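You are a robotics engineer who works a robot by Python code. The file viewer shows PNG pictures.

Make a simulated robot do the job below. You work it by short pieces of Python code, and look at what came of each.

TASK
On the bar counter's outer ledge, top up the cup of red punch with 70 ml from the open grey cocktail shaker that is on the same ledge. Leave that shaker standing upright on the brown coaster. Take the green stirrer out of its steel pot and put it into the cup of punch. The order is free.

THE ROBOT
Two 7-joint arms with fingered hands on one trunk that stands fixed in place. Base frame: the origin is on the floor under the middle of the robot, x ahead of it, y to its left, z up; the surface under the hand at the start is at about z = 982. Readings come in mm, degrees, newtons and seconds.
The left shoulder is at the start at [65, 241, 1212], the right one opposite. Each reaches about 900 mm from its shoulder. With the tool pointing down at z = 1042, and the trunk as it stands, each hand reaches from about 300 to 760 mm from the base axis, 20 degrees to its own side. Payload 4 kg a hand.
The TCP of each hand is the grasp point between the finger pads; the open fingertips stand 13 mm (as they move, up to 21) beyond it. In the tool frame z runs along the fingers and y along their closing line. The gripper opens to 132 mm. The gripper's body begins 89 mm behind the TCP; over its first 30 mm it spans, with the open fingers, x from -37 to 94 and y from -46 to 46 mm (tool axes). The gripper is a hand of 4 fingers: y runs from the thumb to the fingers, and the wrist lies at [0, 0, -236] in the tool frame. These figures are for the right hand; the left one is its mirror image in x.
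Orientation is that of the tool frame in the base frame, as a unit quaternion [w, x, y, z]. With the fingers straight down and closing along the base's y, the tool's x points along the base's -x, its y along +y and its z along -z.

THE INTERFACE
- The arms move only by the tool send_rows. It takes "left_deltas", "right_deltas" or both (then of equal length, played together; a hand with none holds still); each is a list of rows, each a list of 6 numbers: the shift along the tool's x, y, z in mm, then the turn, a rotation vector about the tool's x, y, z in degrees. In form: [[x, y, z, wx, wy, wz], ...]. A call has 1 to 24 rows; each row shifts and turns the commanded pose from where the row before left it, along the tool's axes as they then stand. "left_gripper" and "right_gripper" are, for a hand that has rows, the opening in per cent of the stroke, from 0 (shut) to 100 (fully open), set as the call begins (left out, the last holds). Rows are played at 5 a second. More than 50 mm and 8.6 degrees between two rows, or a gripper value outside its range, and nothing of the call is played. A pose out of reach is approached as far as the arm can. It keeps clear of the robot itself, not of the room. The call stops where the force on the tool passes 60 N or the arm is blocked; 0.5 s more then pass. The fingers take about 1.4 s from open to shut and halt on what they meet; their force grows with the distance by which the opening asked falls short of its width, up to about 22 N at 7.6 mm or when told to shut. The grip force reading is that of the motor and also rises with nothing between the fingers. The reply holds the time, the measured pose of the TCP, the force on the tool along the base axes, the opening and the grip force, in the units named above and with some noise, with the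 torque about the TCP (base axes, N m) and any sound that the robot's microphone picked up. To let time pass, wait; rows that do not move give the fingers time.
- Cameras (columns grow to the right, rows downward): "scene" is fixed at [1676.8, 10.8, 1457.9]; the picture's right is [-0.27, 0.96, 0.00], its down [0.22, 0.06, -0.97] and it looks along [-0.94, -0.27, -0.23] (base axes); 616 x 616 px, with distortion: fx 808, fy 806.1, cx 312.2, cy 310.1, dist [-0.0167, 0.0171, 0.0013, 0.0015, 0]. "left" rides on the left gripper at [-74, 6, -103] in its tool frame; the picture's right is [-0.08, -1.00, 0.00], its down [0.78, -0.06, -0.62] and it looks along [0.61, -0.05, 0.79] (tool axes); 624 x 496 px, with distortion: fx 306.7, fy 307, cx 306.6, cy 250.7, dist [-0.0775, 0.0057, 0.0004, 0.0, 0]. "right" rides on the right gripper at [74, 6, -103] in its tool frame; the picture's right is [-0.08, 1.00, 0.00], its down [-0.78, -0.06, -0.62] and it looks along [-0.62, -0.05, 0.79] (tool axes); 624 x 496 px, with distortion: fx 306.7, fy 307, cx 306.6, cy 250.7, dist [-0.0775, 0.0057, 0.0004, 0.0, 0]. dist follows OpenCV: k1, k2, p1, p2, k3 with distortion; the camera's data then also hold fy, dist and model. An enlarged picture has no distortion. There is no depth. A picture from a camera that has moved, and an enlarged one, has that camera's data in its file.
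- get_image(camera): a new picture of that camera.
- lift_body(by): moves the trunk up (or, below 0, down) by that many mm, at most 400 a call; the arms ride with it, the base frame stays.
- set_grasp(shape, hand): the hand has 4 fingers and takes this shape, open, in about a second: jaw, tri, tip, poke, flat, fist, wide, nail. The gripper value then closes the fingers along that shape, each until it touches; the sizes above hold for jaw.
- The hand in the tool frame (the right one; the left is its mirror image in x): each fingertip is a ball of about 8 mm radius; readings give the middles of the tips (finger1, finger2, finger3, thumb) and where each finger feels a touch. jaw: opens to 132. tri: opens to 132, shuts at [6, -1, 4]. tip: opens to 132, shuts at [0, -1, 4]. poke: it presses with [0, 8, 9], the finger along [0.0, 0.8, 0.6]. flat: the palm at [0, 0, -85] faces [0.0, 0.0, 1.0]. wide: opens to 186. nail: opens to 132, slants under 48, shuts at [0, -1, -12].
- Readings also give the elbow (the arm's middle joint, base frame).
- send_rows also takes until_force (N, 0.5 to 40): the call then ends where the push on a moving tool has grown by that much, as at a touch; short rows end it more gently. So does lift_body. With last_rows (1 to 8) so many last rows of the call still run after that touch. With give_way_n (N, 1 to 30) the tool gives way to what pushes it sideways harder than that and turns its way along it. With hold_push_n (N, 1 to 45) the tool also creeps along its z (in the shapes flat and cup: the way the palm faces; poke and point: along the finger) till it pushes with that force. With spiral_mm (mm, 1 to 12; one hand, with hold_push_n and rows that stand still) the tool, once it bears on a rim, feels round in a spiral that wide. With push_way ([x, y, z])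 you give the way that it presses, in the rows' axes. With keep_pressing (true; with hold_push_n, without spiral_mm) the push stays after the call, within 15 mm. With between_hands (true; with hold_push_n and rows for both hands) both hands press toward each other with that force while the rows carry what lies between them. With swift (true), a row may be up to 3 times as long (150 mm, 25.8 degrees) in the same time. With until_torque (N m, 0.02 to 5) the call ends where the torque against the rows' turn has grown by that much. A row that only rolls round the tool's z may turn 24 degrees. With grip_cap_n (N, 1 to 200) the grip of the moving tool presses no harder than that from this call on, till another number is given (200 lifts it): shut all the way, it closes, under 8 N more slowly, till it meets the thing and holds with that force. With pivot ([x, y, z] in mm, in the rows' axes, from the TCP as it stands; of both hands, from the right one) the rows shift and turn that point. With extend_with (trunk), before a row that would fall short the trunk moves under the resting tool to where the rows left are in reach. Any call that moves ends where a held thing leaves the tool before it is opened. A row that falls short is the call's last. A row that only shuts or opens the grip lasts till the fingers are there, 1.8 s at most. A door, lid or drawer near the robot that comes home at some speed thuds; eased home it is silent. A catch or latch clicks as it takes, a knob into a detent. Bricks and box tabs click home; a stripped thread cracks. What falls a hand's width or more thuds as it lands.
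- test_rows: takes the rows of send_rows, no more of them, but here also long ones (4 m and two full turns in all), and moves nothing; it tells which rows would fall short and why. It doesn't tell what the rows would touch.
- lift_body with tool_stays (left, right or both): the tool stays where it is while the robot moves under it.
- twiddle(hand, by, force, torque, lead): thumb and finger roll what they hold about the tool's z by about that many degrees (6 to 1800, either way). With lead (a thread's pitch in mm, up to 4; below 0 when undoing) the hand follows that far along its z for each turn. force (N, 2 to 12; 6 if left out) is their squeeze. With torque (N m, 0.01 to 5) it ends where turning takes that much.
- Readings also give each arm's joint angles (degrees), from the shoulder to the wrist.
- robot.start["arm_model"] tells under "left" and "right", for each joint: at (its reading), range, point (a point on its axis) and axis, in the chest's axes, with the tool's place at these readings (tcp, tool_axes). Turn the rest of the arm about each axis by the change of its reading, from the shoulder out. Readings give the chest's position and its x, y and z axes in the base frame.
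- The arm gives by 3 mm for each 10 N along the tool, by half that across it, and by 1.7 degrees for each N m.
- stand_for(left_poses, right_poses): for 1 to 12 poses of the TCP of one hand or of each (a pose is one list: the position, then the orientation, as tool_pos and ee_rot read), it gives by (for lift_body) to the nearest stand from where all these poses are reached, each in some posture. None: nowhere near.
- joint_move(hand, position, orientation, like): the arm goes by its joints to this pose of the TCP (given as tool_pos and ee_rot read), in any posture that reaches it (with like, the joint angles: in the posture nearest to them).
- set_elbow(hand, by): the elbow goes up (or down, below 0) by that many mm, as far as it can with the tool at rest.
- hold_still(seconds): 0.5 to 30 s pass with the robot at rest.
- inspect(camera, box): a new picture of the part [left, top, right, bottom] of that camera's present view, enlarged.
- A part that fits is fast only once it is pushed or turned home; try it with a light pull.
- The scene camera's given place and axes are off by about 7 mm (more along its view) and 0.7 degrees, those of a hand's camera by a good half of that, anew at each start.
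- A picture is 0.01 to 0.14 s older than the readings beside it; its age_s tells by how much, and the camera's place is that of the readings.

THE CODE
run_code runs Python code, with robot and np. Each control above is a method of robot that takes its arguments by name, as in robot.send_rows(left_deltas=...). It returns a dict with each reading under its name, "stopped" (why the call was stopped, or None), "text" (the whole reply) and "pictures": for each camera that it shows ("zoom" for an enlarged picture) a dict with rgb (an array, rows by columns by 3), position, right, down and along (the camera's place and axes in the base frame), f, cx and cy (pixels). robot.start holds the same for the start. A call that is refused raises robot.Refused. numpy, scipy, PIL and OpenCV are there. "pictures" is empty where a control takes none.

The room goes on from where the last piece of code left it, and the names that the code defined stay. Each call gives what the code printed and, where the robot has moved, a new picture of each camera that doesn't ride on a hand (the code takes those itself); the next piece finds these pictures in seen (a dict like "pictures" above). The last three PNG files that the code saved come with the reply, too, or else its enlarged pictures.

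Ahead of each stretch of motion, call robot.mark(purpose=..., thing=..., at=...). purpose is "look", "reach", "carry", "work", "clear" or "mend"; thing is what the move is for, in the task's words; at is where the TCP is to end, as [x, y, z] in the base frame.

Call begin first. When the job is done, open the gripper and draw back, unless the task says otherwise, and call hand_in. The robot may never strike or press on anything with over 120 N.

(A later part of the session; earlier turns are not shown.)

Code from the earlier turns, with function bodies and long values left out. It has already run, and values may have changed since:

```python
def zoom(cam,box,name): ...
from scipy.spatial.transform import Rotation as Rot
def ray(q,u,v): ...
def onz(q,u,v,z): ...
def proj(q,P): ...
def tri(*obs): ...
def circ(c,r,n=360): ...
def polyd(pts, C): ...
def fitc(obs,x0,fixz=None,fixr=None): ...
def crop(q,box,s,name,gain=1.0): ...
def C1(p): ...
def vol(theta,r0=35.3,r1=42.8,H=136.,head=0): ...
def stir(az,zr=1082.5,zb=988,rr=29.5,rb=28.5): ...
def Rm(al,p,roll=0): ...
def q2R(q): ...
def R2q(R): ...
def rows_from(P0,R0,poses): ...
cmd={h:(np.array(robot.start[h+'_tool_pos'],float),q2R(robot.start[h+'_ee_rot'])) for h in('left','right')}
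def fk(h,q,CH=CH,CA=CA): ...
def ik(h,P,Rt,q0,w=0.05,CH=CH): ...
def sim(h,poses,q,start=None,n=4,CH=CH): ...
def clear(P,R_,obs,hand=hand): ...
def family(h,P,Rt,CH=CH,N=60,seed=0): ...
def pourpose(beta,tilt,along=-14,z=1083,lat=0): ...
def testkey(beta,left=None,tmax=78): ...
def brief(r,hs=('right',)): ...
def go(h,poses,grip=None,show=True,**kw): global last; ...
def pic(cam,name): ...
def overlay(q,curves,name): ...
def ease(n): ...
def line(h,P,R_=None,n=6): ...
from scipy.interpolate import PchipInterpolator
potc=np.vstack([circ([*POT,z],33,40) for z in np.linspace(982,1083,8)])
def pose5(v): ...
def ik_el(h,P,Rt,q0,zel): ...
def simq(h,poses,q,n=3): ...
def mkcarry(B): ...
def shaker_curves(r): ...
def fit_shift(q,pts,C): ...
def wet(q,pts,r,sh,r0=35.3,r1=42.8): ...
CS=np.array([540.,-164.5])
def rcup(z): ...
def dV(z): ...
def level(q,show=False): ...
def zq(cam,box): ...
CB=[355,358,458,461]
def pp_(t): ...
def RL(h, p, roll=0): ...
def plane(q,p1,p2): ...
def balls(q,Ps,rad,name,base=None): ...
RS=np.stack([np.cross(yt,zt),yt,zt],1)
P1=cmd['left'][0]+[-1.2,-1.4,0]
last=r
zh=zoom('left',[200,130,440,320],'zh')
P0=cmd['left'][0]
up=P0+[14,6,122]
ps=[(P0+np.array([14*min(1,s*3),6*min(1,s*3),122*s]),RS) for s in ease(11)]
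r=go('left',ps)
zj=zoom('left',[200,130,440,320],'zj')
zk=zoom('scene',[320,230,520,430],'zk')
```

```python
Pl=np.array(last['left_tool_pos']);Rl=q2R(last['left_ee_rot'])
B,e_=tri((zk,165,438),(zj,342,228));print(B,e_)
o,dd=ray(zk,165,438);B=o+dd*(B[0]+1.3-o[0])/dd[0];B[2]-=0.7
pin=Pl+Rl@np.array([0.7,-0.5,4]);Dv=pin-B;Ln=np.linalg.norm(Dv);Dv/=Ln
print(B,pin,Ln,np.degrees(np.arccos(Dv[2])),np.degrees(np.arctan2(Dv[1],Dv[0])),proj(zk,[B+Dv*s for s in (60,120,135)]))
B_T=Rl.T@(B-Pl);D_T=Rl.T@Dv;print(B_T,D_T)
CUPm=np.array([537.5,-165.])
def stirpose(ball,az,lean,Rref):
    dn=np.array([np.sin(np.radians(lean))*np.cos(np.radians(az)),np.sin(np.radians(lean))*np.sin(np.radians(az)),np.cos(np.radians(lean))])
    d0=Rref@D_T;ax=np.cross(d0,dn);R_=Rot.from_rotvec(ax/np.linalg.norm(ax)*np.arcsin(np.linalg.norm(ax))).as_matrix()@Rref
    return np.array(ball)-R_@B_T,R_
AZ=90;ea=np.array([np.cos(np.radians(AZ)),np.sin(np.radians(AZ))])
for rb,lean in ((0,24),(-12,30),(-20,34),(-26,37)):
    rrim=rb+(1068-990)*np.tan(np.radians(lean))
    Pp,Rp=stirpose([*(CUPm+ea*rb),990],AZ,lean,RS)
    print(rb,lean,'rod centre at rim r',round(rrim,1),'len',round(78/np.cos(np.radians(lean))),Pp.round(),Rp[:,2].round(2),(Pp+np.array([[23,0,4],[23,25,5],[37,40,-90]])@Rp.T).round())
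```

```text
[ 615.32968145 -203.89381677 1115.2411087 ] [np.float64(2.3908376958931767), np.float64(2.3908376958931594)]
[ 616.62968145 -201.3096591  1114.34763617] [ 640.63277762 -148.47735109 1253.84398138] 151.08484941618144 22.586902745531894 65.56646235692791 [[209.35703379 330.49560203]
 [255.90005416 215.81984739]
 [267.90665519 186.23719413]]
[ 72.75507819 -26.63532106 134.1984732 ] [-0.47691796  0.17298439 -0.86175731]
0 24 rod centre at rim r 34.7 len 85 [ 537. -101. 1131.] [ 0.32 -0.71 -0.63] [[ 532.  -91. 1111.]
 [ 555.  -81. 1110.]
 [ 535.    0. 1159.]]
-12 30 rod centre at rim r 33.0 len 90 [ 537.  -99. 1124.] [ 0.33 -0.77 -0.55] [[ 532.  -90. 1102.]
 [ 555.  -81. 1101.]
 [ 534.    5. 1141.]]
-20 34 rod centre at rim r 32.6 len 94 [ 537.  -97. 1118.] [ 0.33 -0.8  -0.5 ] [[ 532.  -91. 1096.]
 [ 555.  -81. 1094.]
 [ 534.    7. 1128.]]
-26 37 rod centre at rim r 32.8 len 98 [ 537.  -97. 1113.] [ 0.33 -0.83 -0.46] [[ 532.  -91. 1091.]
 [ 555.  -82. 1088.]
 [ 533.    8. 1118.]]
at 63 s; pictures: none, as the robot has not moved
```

```python
Bc=cmd['left'][0]+cmd['left'][1]@B_T;Dc=cmd['left'][1]@D_T
az0=np.degrees(np.arctan2(Dc[1],Dc[0]));l0=np.degrees(np.arccos(Dc[2]))
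K=np.array([[*Bc,az0,l0],[580,-180,1111,76,25],[541,-162,1088,88,28],[537.5,-168,1045,90,31],[537.5,-184,1000,90,34.5]])
spl=PchipInterpolator([0,.2,.42,.68,1],K)
uu=np.arange(1,25)/24;uu=0.55*uu+0.45*(3*uu*uu-2*uu**3)
dip=[stirpose(v[:3],v[3],v[4],RS) for v in spl(uu)]
rows=np.array(rows_from(*cmd['left'],dip));print(np.linalg.norm(rows[:,:3],axis=1).round(),np.linalg.norm(rows[:,3:],axis=1).round(1))
rodc=np.array([B_T+D_T*s for s in np.linspace(0,150,40)])
cupc2=np.vstack([circ([*CUPm,z],32+(z-985)/83*6,60) for z in np.linspace(990,1068,20)])
print([round(clear(*p,cupc2,rodc)) for p in dip]);print([round(clear(*p,potc,rodc)) for p in dip])
tt=robot.test_rows(left_deltas=rows.tolist())['text'].split('\n')[0];print(tt)
if tt.startswith('every'):
    robot.mark(purpose='carry',thing='green stirrer into the cup of punch',at=stirpose([537.5,-189.5,990],90,37,RS)[0].tolist())
    r=go('left',dip);print(r['left_fingertips'],r.get('left_touch'))
    zj=zoom('left',[190,110,450,330],'zj');zk=zoom('scene',[350,320,490,460],'zk')
    Pl=np.array(r['left_tool_pos']);Rl=q2R(r['left_ee_rot'])
    overlay(zk,[Pl+rodc@Rl.T],'zko')
```

```text
[ 7.  9. 10. 11. 11. 12. 15. 17. 16. 13.  8.  9. 10. 10.  9.  8.  8.  7.
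  7.  6.  6.  5.  4.  4.] [0.6 0.7 0.8 0.9 1.  1.1 1.4 1.5 1.5 1.2 0.7 0.7 0.6 0.6 0.6 0.5 0.5 0.5
 0.5 0.4 0.4 0.4 0.3 0.3]
[64, 59, 55, 50, 46, 43, 40, 39, 40, 40, 38, 35, 32, 28, 25, 22, 20, 17, 15, 13, 12, 10, 9, 8]
[34, 32, 30, 30, 32, 36, 43, 50, 59, 64, 66, 67, 67, 67, 66, 66, 65, 65, 64, 64, 63, 63, 63, 62]
every row is in reach
t 68.1 stopped None
left [538.4, -95.5, 1127.8] err [ 1.6 -0.2  0.8] [ 0.   -0.18  0.1 ] F [-0.2, -0.9, 0.4] M [-0.02, 0.03, -0.01] open 0.2 10.3 q [107.4, 31.9, 79.7, 111.8, 77.0, 24.6, -58.9] el [366.0, 396.3, 1277.4]
[[-22.5, -0.9, 3.1], [0.1, 7.1, 4.9], [23.1, -0.4, 1.6], [-0.2, -9.7, 2.7]] [None, [1.3, 1.0, 4.0], None, [0.7, -3.5, 4.0]]
zj (497, 624, 3) {'position': array([ 529.1,  -40.7, 1242. ]), 'right': array([-0.8823, -0.4493,  0.1401]), 'down': array([-0.4674,  0.8008, -0.3746]), 'along': array([ 0.0561, -0.396 , -0.9165]), 'f': 672.0, 'cx': 280.7, 'cy': 319.1, 'age_s': 0.048}
zk (616, 616, 3) {'position': array([1676.8,   10.8, 1457.9]), 'right': array([-0.2732,  0.962 ,  0.    ]), 'down': array([ 0.2203,  0.0626, -0.9734]), 'along': array([-0.9364, -0.2659, -0.2291]), 'f': 3545.7, 'cx': -165.0, 'cy': -43.3, 'age_s': 0.045}
at 68 s; pictures: scene, zj.png, zk.png, zko.png
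```

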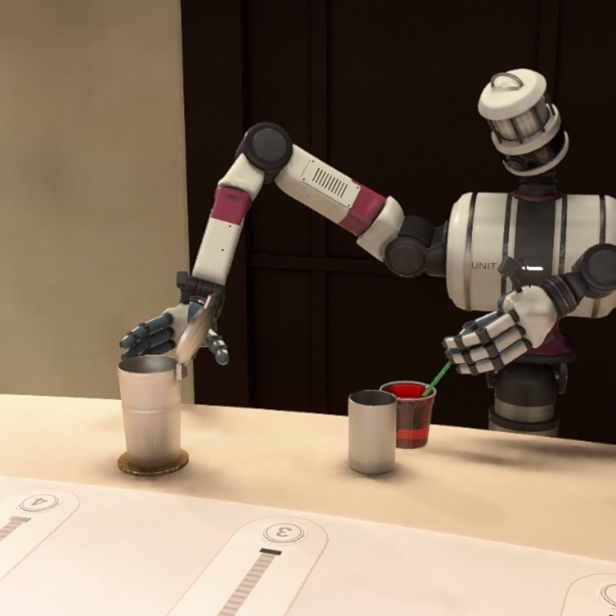

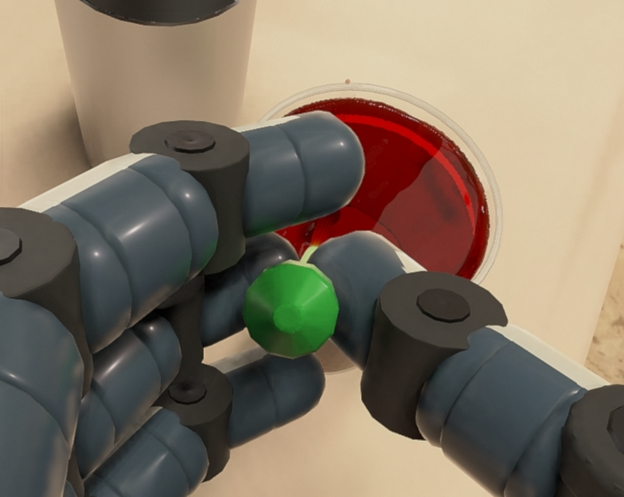

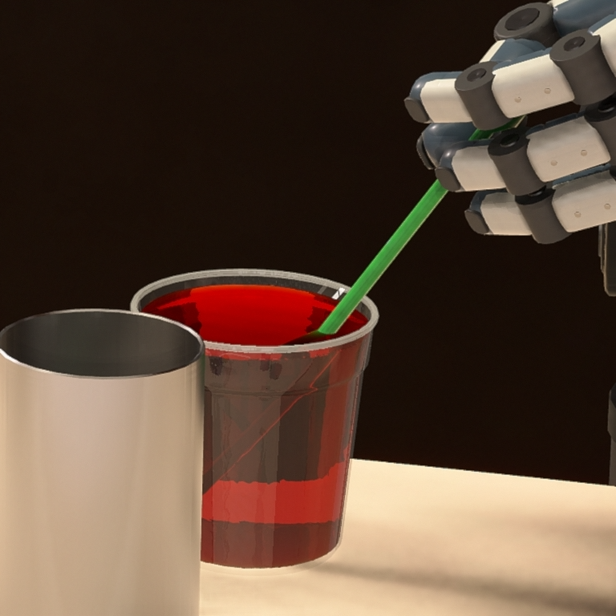

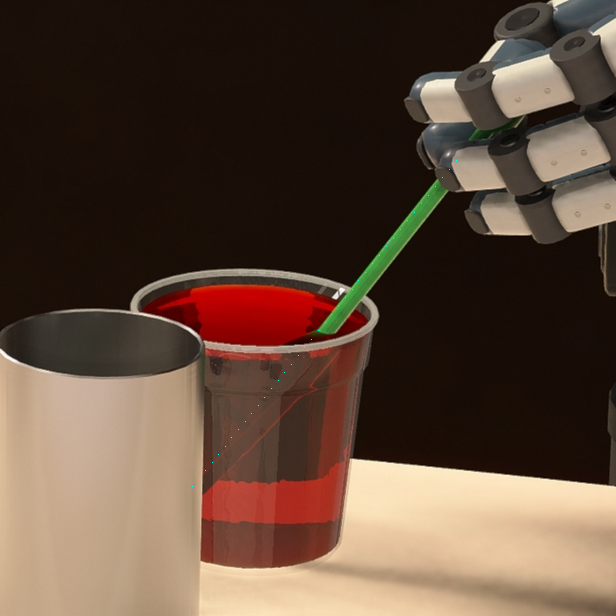

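```python
ent=onz(zk,326,333,1064.6);print(ent,ent[:2]-CS,onz(zj,312,249,1064.6))
pin=Pl+Rl@np.array([1,-1,4]);print('pin',pin,proj(zk,pin))
dn=pin-(ent+np.r_[CUPm-CS,-0.5]);dn/=np.linalg.norm(dn);print(dn,Rl@D_T,'ball',pin-dn*151,'pred',Pl+Rl@B_T)
o1,n1=plane(zk,(326,333),(440,189));print('off plane',(pin-o1)@n1,(Pl+Rl@B_T-o1)@n1,n1)
print('cup rim L',fitc([(zj,[(290,100),(350,84),(410,97),(460,133),(495,190),(497,250)])],[538,-165,1067,40.5],fixz=1067,fixr=40.5))
```

```text
[ 551.75832383 -138.33075994 1064.6       ] [11.75832383 26.16924006] [ 542.0881451  -142.64322659 1064.6       ]
pin [ 538.56025952  -98.72061342 1125.04283368] [[457.44582494 157.69396611]]
[-0.14508199  0.54395446  0.82647732] [-0.00367898  0.56635807  0.82415108] ball [ 560.46763983 -180.85773732 1000.24475852] pred [ 539.64812756 -184.20524194 1000.74963924]
off plane -1.958350120886052 -3.4714917122007543 [ 0.0846963   0.82696246 -0.55584137]
cup rim L (array([ 533.6, -171.3, 1067. ,   40.5]), np.float64(1.06))
at 68 s; pictures: none, as the robot has not moved
```

```python
Bn=np.array([552.5,-182.3,1000.3]);Dn=(pin-Bn)/np.linalg.norm(pin-Bn)
B_T=Rl.T@(Bn-Pl);D_T=Rl.T@Dn
AZ=99;ea=np.array([np.cos(np.radians(AZ)),np.sin(np.radians(AZ))])
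Pf,Rf=stirpose([*(CUPm-ea*24),990.5],AZ,37,cmd['left'][1]);print(Pf,Pf-cmd['left'][0])
r=go('left',line('left',Pf,Rf,7),until_force=2.5);print(r['left_fingertips'],r.get('left_touch'))
zj=zoom('left',[190,110,450,330],'zj');zk=zoom('scene',[350,320,490,460],'zk')
print(onz(zk,326,333,1064.6))
```

```text
[ 526.89498218  -95.71573358 1113.52923192] [ -9.92656713  -0.42962971 -13.51940553]
t 73.1 stopped None
left [528.0, -96.2, 1115.1] err [ 1.1 -0.5  1.6] [ 0.18 -0.17  0.24] F [-0.6, -0.7, -0.3] M [0.01, 0.01, -0.02] open 0.2 9.9 q [103.1, 33.5, 81.0, 114.9, 66.6, 23.5, -51.6] el [368.8, 404.4, 1257.5]
[[-22.5, -0.9, 3.1], [0.1, 7.1, 4.9], [23.1, -0.4, 1.6], [-0.2, -9.7, 2.7]] [None, [1.1, 1.5, 4.4], None, [0.2, -3.0, 4.6]]
zj (497, 624, 3) {'position': array([ 517.3,  -36.3, 1225.5]), 'right': array([-0.8829, -0.4431,  0.1553]), 'down': array([-0.4654,  0.7823, -0.4138]), 'along': array([ 0.0619, -0.4376, -0.897 ]), 'f': 672.0, 'cx': 280.7, 'cy': 319.1, 'age_s': 0.033}
zk (616, 616, 3) {'position': array([1676.8,   10.8, 1457.9]), 'right': array([-0.2732,  0.962 ,  0.    ]), 'down': array([ 0.2203,  0.0626, -0.9734]), 'along': array([-0.9364, -0.2659, -0.2291]), 'f': 3545.7, 'cx': -165.0, 'cy': -43.3, 'age_s': 0.02}
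[ 551.75832383 -138.33075994 1064.6       ]
at 73 s; pictures: scene, zj.png, zk.png
```

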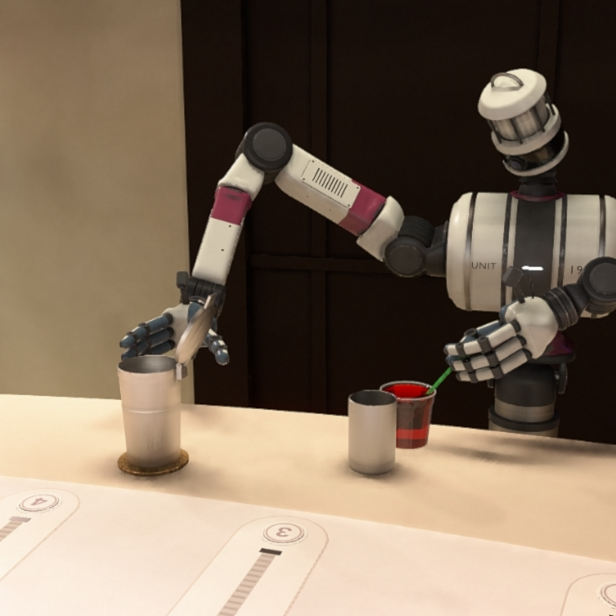

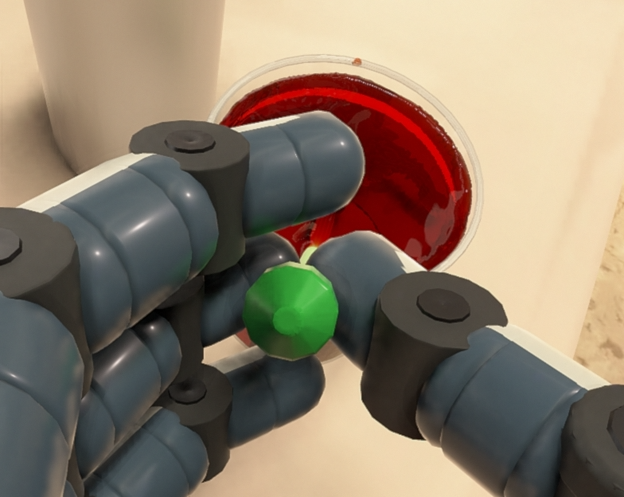

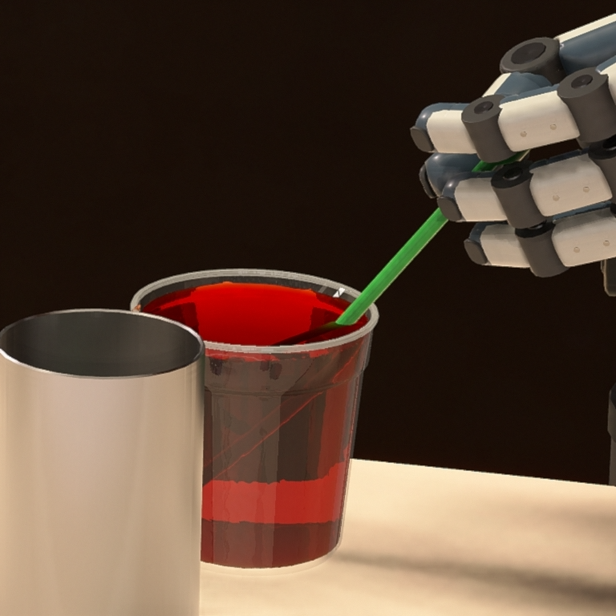

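```python
P0,R0=cmd['left']
Pend=P0-R0[:,2]*95+[0,0,75]
robot.mark(purpose='clear',thing='green stirrer',at=Pend.tolist())
r=go('left',[cmd['left']],grip=36);print(r['left_fingertips'],r.get('left_touch'))
zj=zoom('left',[190,110,450,330],'zj');zk=zoom('scene',[350,320,490,460],'zk')
```

```text
t 74.9 stopped None
left [528.1, -95.9, 1114.9] err [ 1.2 -0.2  1.4] [ 0.18 -0.17  0.24] F [-0.2, -0.5, 0.3] M [0.02, 0.01, 0.02] open 47.6 0.1 q [103.2, 33.5, 81.0, 114.9, 66.7, 23.5, -51.7] el [368.8, 404.4, 1257.5]
[[-22.9, 30.4, 5.2], [0.4, 31.8, 5.3], [22.7, 31.0, 4.9], [-0.4, -32.8, 3.2]] None
zj (497, 624, 3) {'position': array([ 517.4,  -36.1, 1225.3]), 'right': array([-0.8828, -0.4434,  0.1555]), 'down': array([-0.4657,  0.7824, -0.4134]), 'along': array([ 0.0617, -0.4373, -0.8972]), 'f': 672.0, 'cx': 280.7, 'cy': 319.1, 'age_s': 0.044}
zk (616, 616, 3) {'position': array([1676.8,   10.8, 1457.9]), 'right': array([-0.2732,  0.962 ,  0.    ]), 'down': array([ 0.2203,  0.0626, -0.9734]), 'along': array([-0.9364, -0.2659, -0.2291]), 'f': 3545.7, 'cx': -165.0, 'cy': -43.3, 'age_s': 0.051}
at 75 s; pictures: scene, zj.png, zk.png
```

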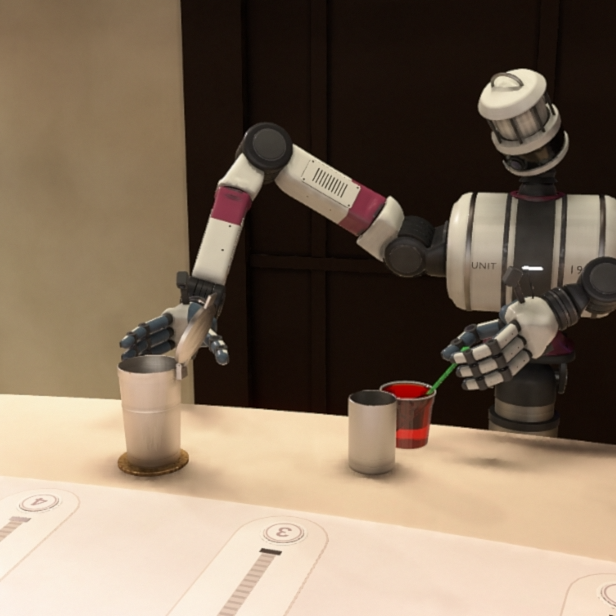

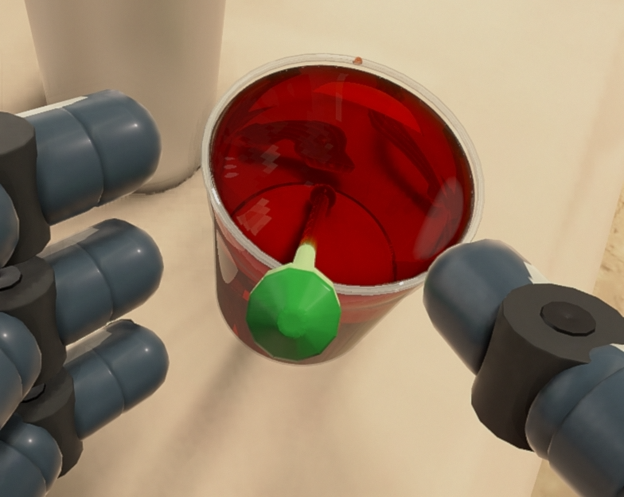

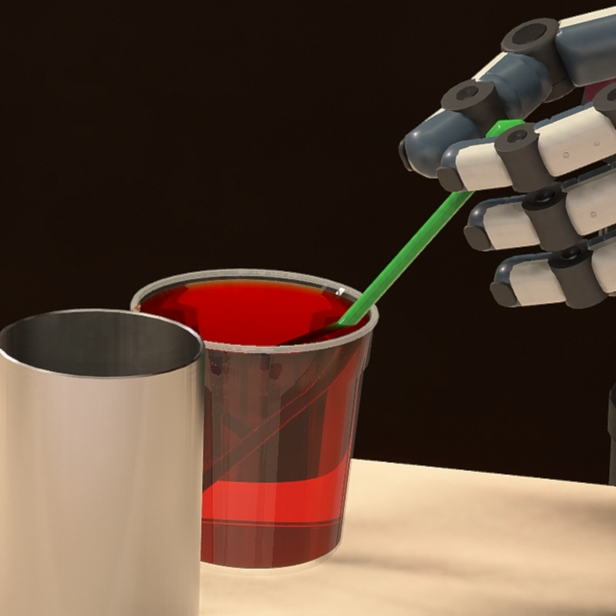

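```python
ps=[(P0-R0[:,2]*95*s+np.array([0,0,75])*(0.4*s+0.6*s*s),R0) for s in ease(10)]
r=go('left',ps,grip=100)
r=robot.hold_still(seconds=2)
L9=pic('left','l9');zk=zoom('scene',[335,330,495,490],'zk');zm=zoom('scene',[70,280,280,490],'zm')
q=zq('scene',CB);lv=level(q);print(lv[:2],dV(lv[0]))
print(r['text'][-300:])
```

```text
t 77.2 stopped None
left [495.5, -16.6, 1231.3] err [0.2 0.3 0.1] [ 0.18 -0.17  0.24] F [0.3, 0.0, 0.2] M [0.03, -0.01, 0.01] open 132.1 0.1 q [116.0, 47.5, 86.2, 121.2, 99.5, 30.6, -72.9] el [299.9, 472.7, 1311.4]
zk (616, 616, 3) {'position': array([1676.8,   10.8, 1457.9]), 'right': array([-0.2732,  0.962 ,  0.    ]), 'down': array([ 0.2203,  0.0626, -0.9734]), 'along': array([-0.9364, -0.2659, -0.2291]), 'f': 3103.7, 'cx': -86.8, 'cy': -76.6, 'age_s': 0.045}
zm (616, 616, 3) {'position': array([1676.8,   10.8, 1457.9]), 'right': array([-0.2732,  0.962 ,  0.    ]), 'down': array([ 0.2203,  0.0626, -0.9734]), 'along': array([-0.9364, -0.2659, -0.2291]), 'f': 2359.6, 'cx': 709.7, 'cy': 88.5, 'age_s': 0.045}
(np.float64(1064.699999999982), np.float64(1052.799999999993)) 71.42778527045876
2.7, 73.7, 4.4], [0.1, -75.3, 4.1]]
right_joint angles: [163.5, 51.3, -34.4, 107.7, 100.4, -50.3, -74.2]
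right_elbow: [155.2, -522.1, 1395.2]
trunk travel left (down, up): [-226.0, 126.0]
chest position: [45.0, 1.1, 1215.6]
chest axes: [[0.9984, 0.0, -0.0568], [0.0, 1.0, 0.0], [0.0568, 0.0, 0.9984]]
at 79 s; pictures: scene, l9.png, zk.png, zm.png
```

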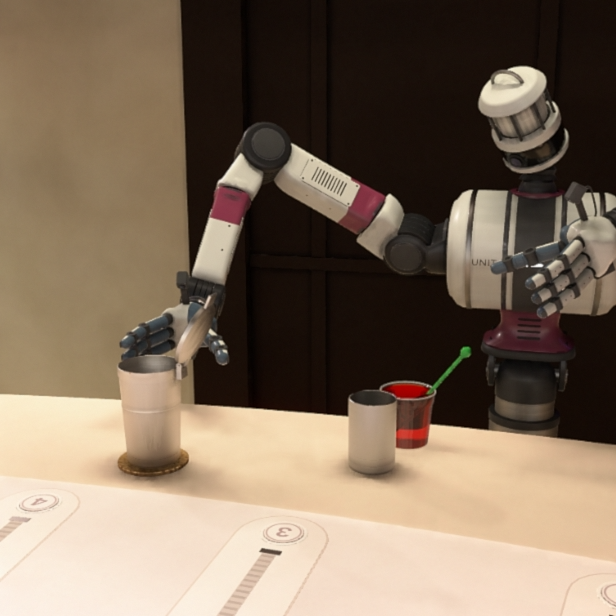

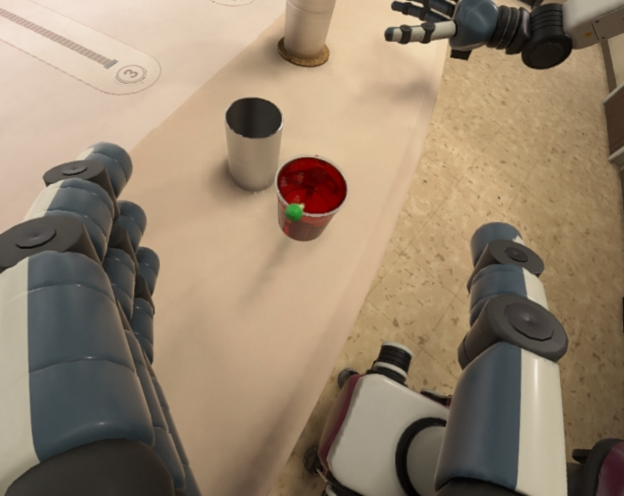

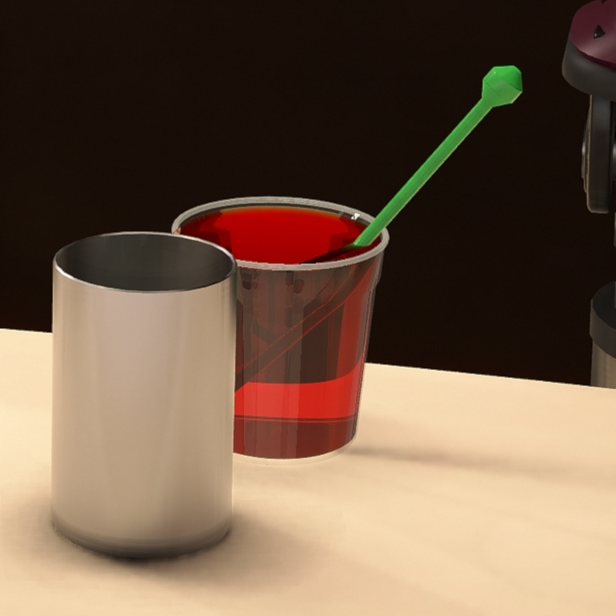

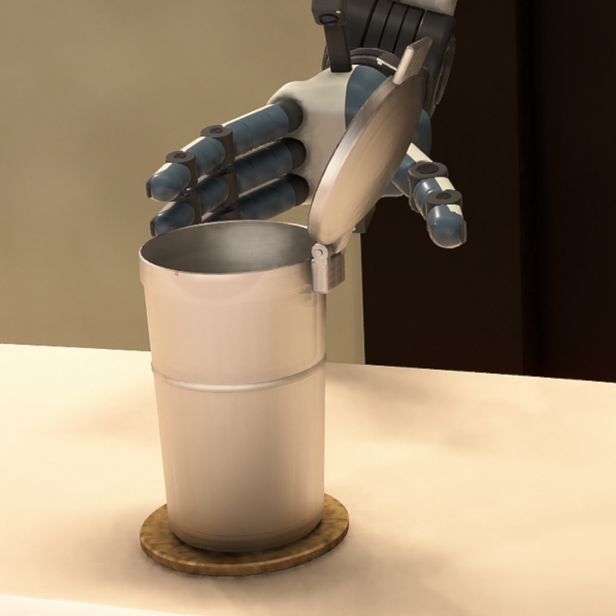

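Request:
hand_in()

```text
Handed in.
```

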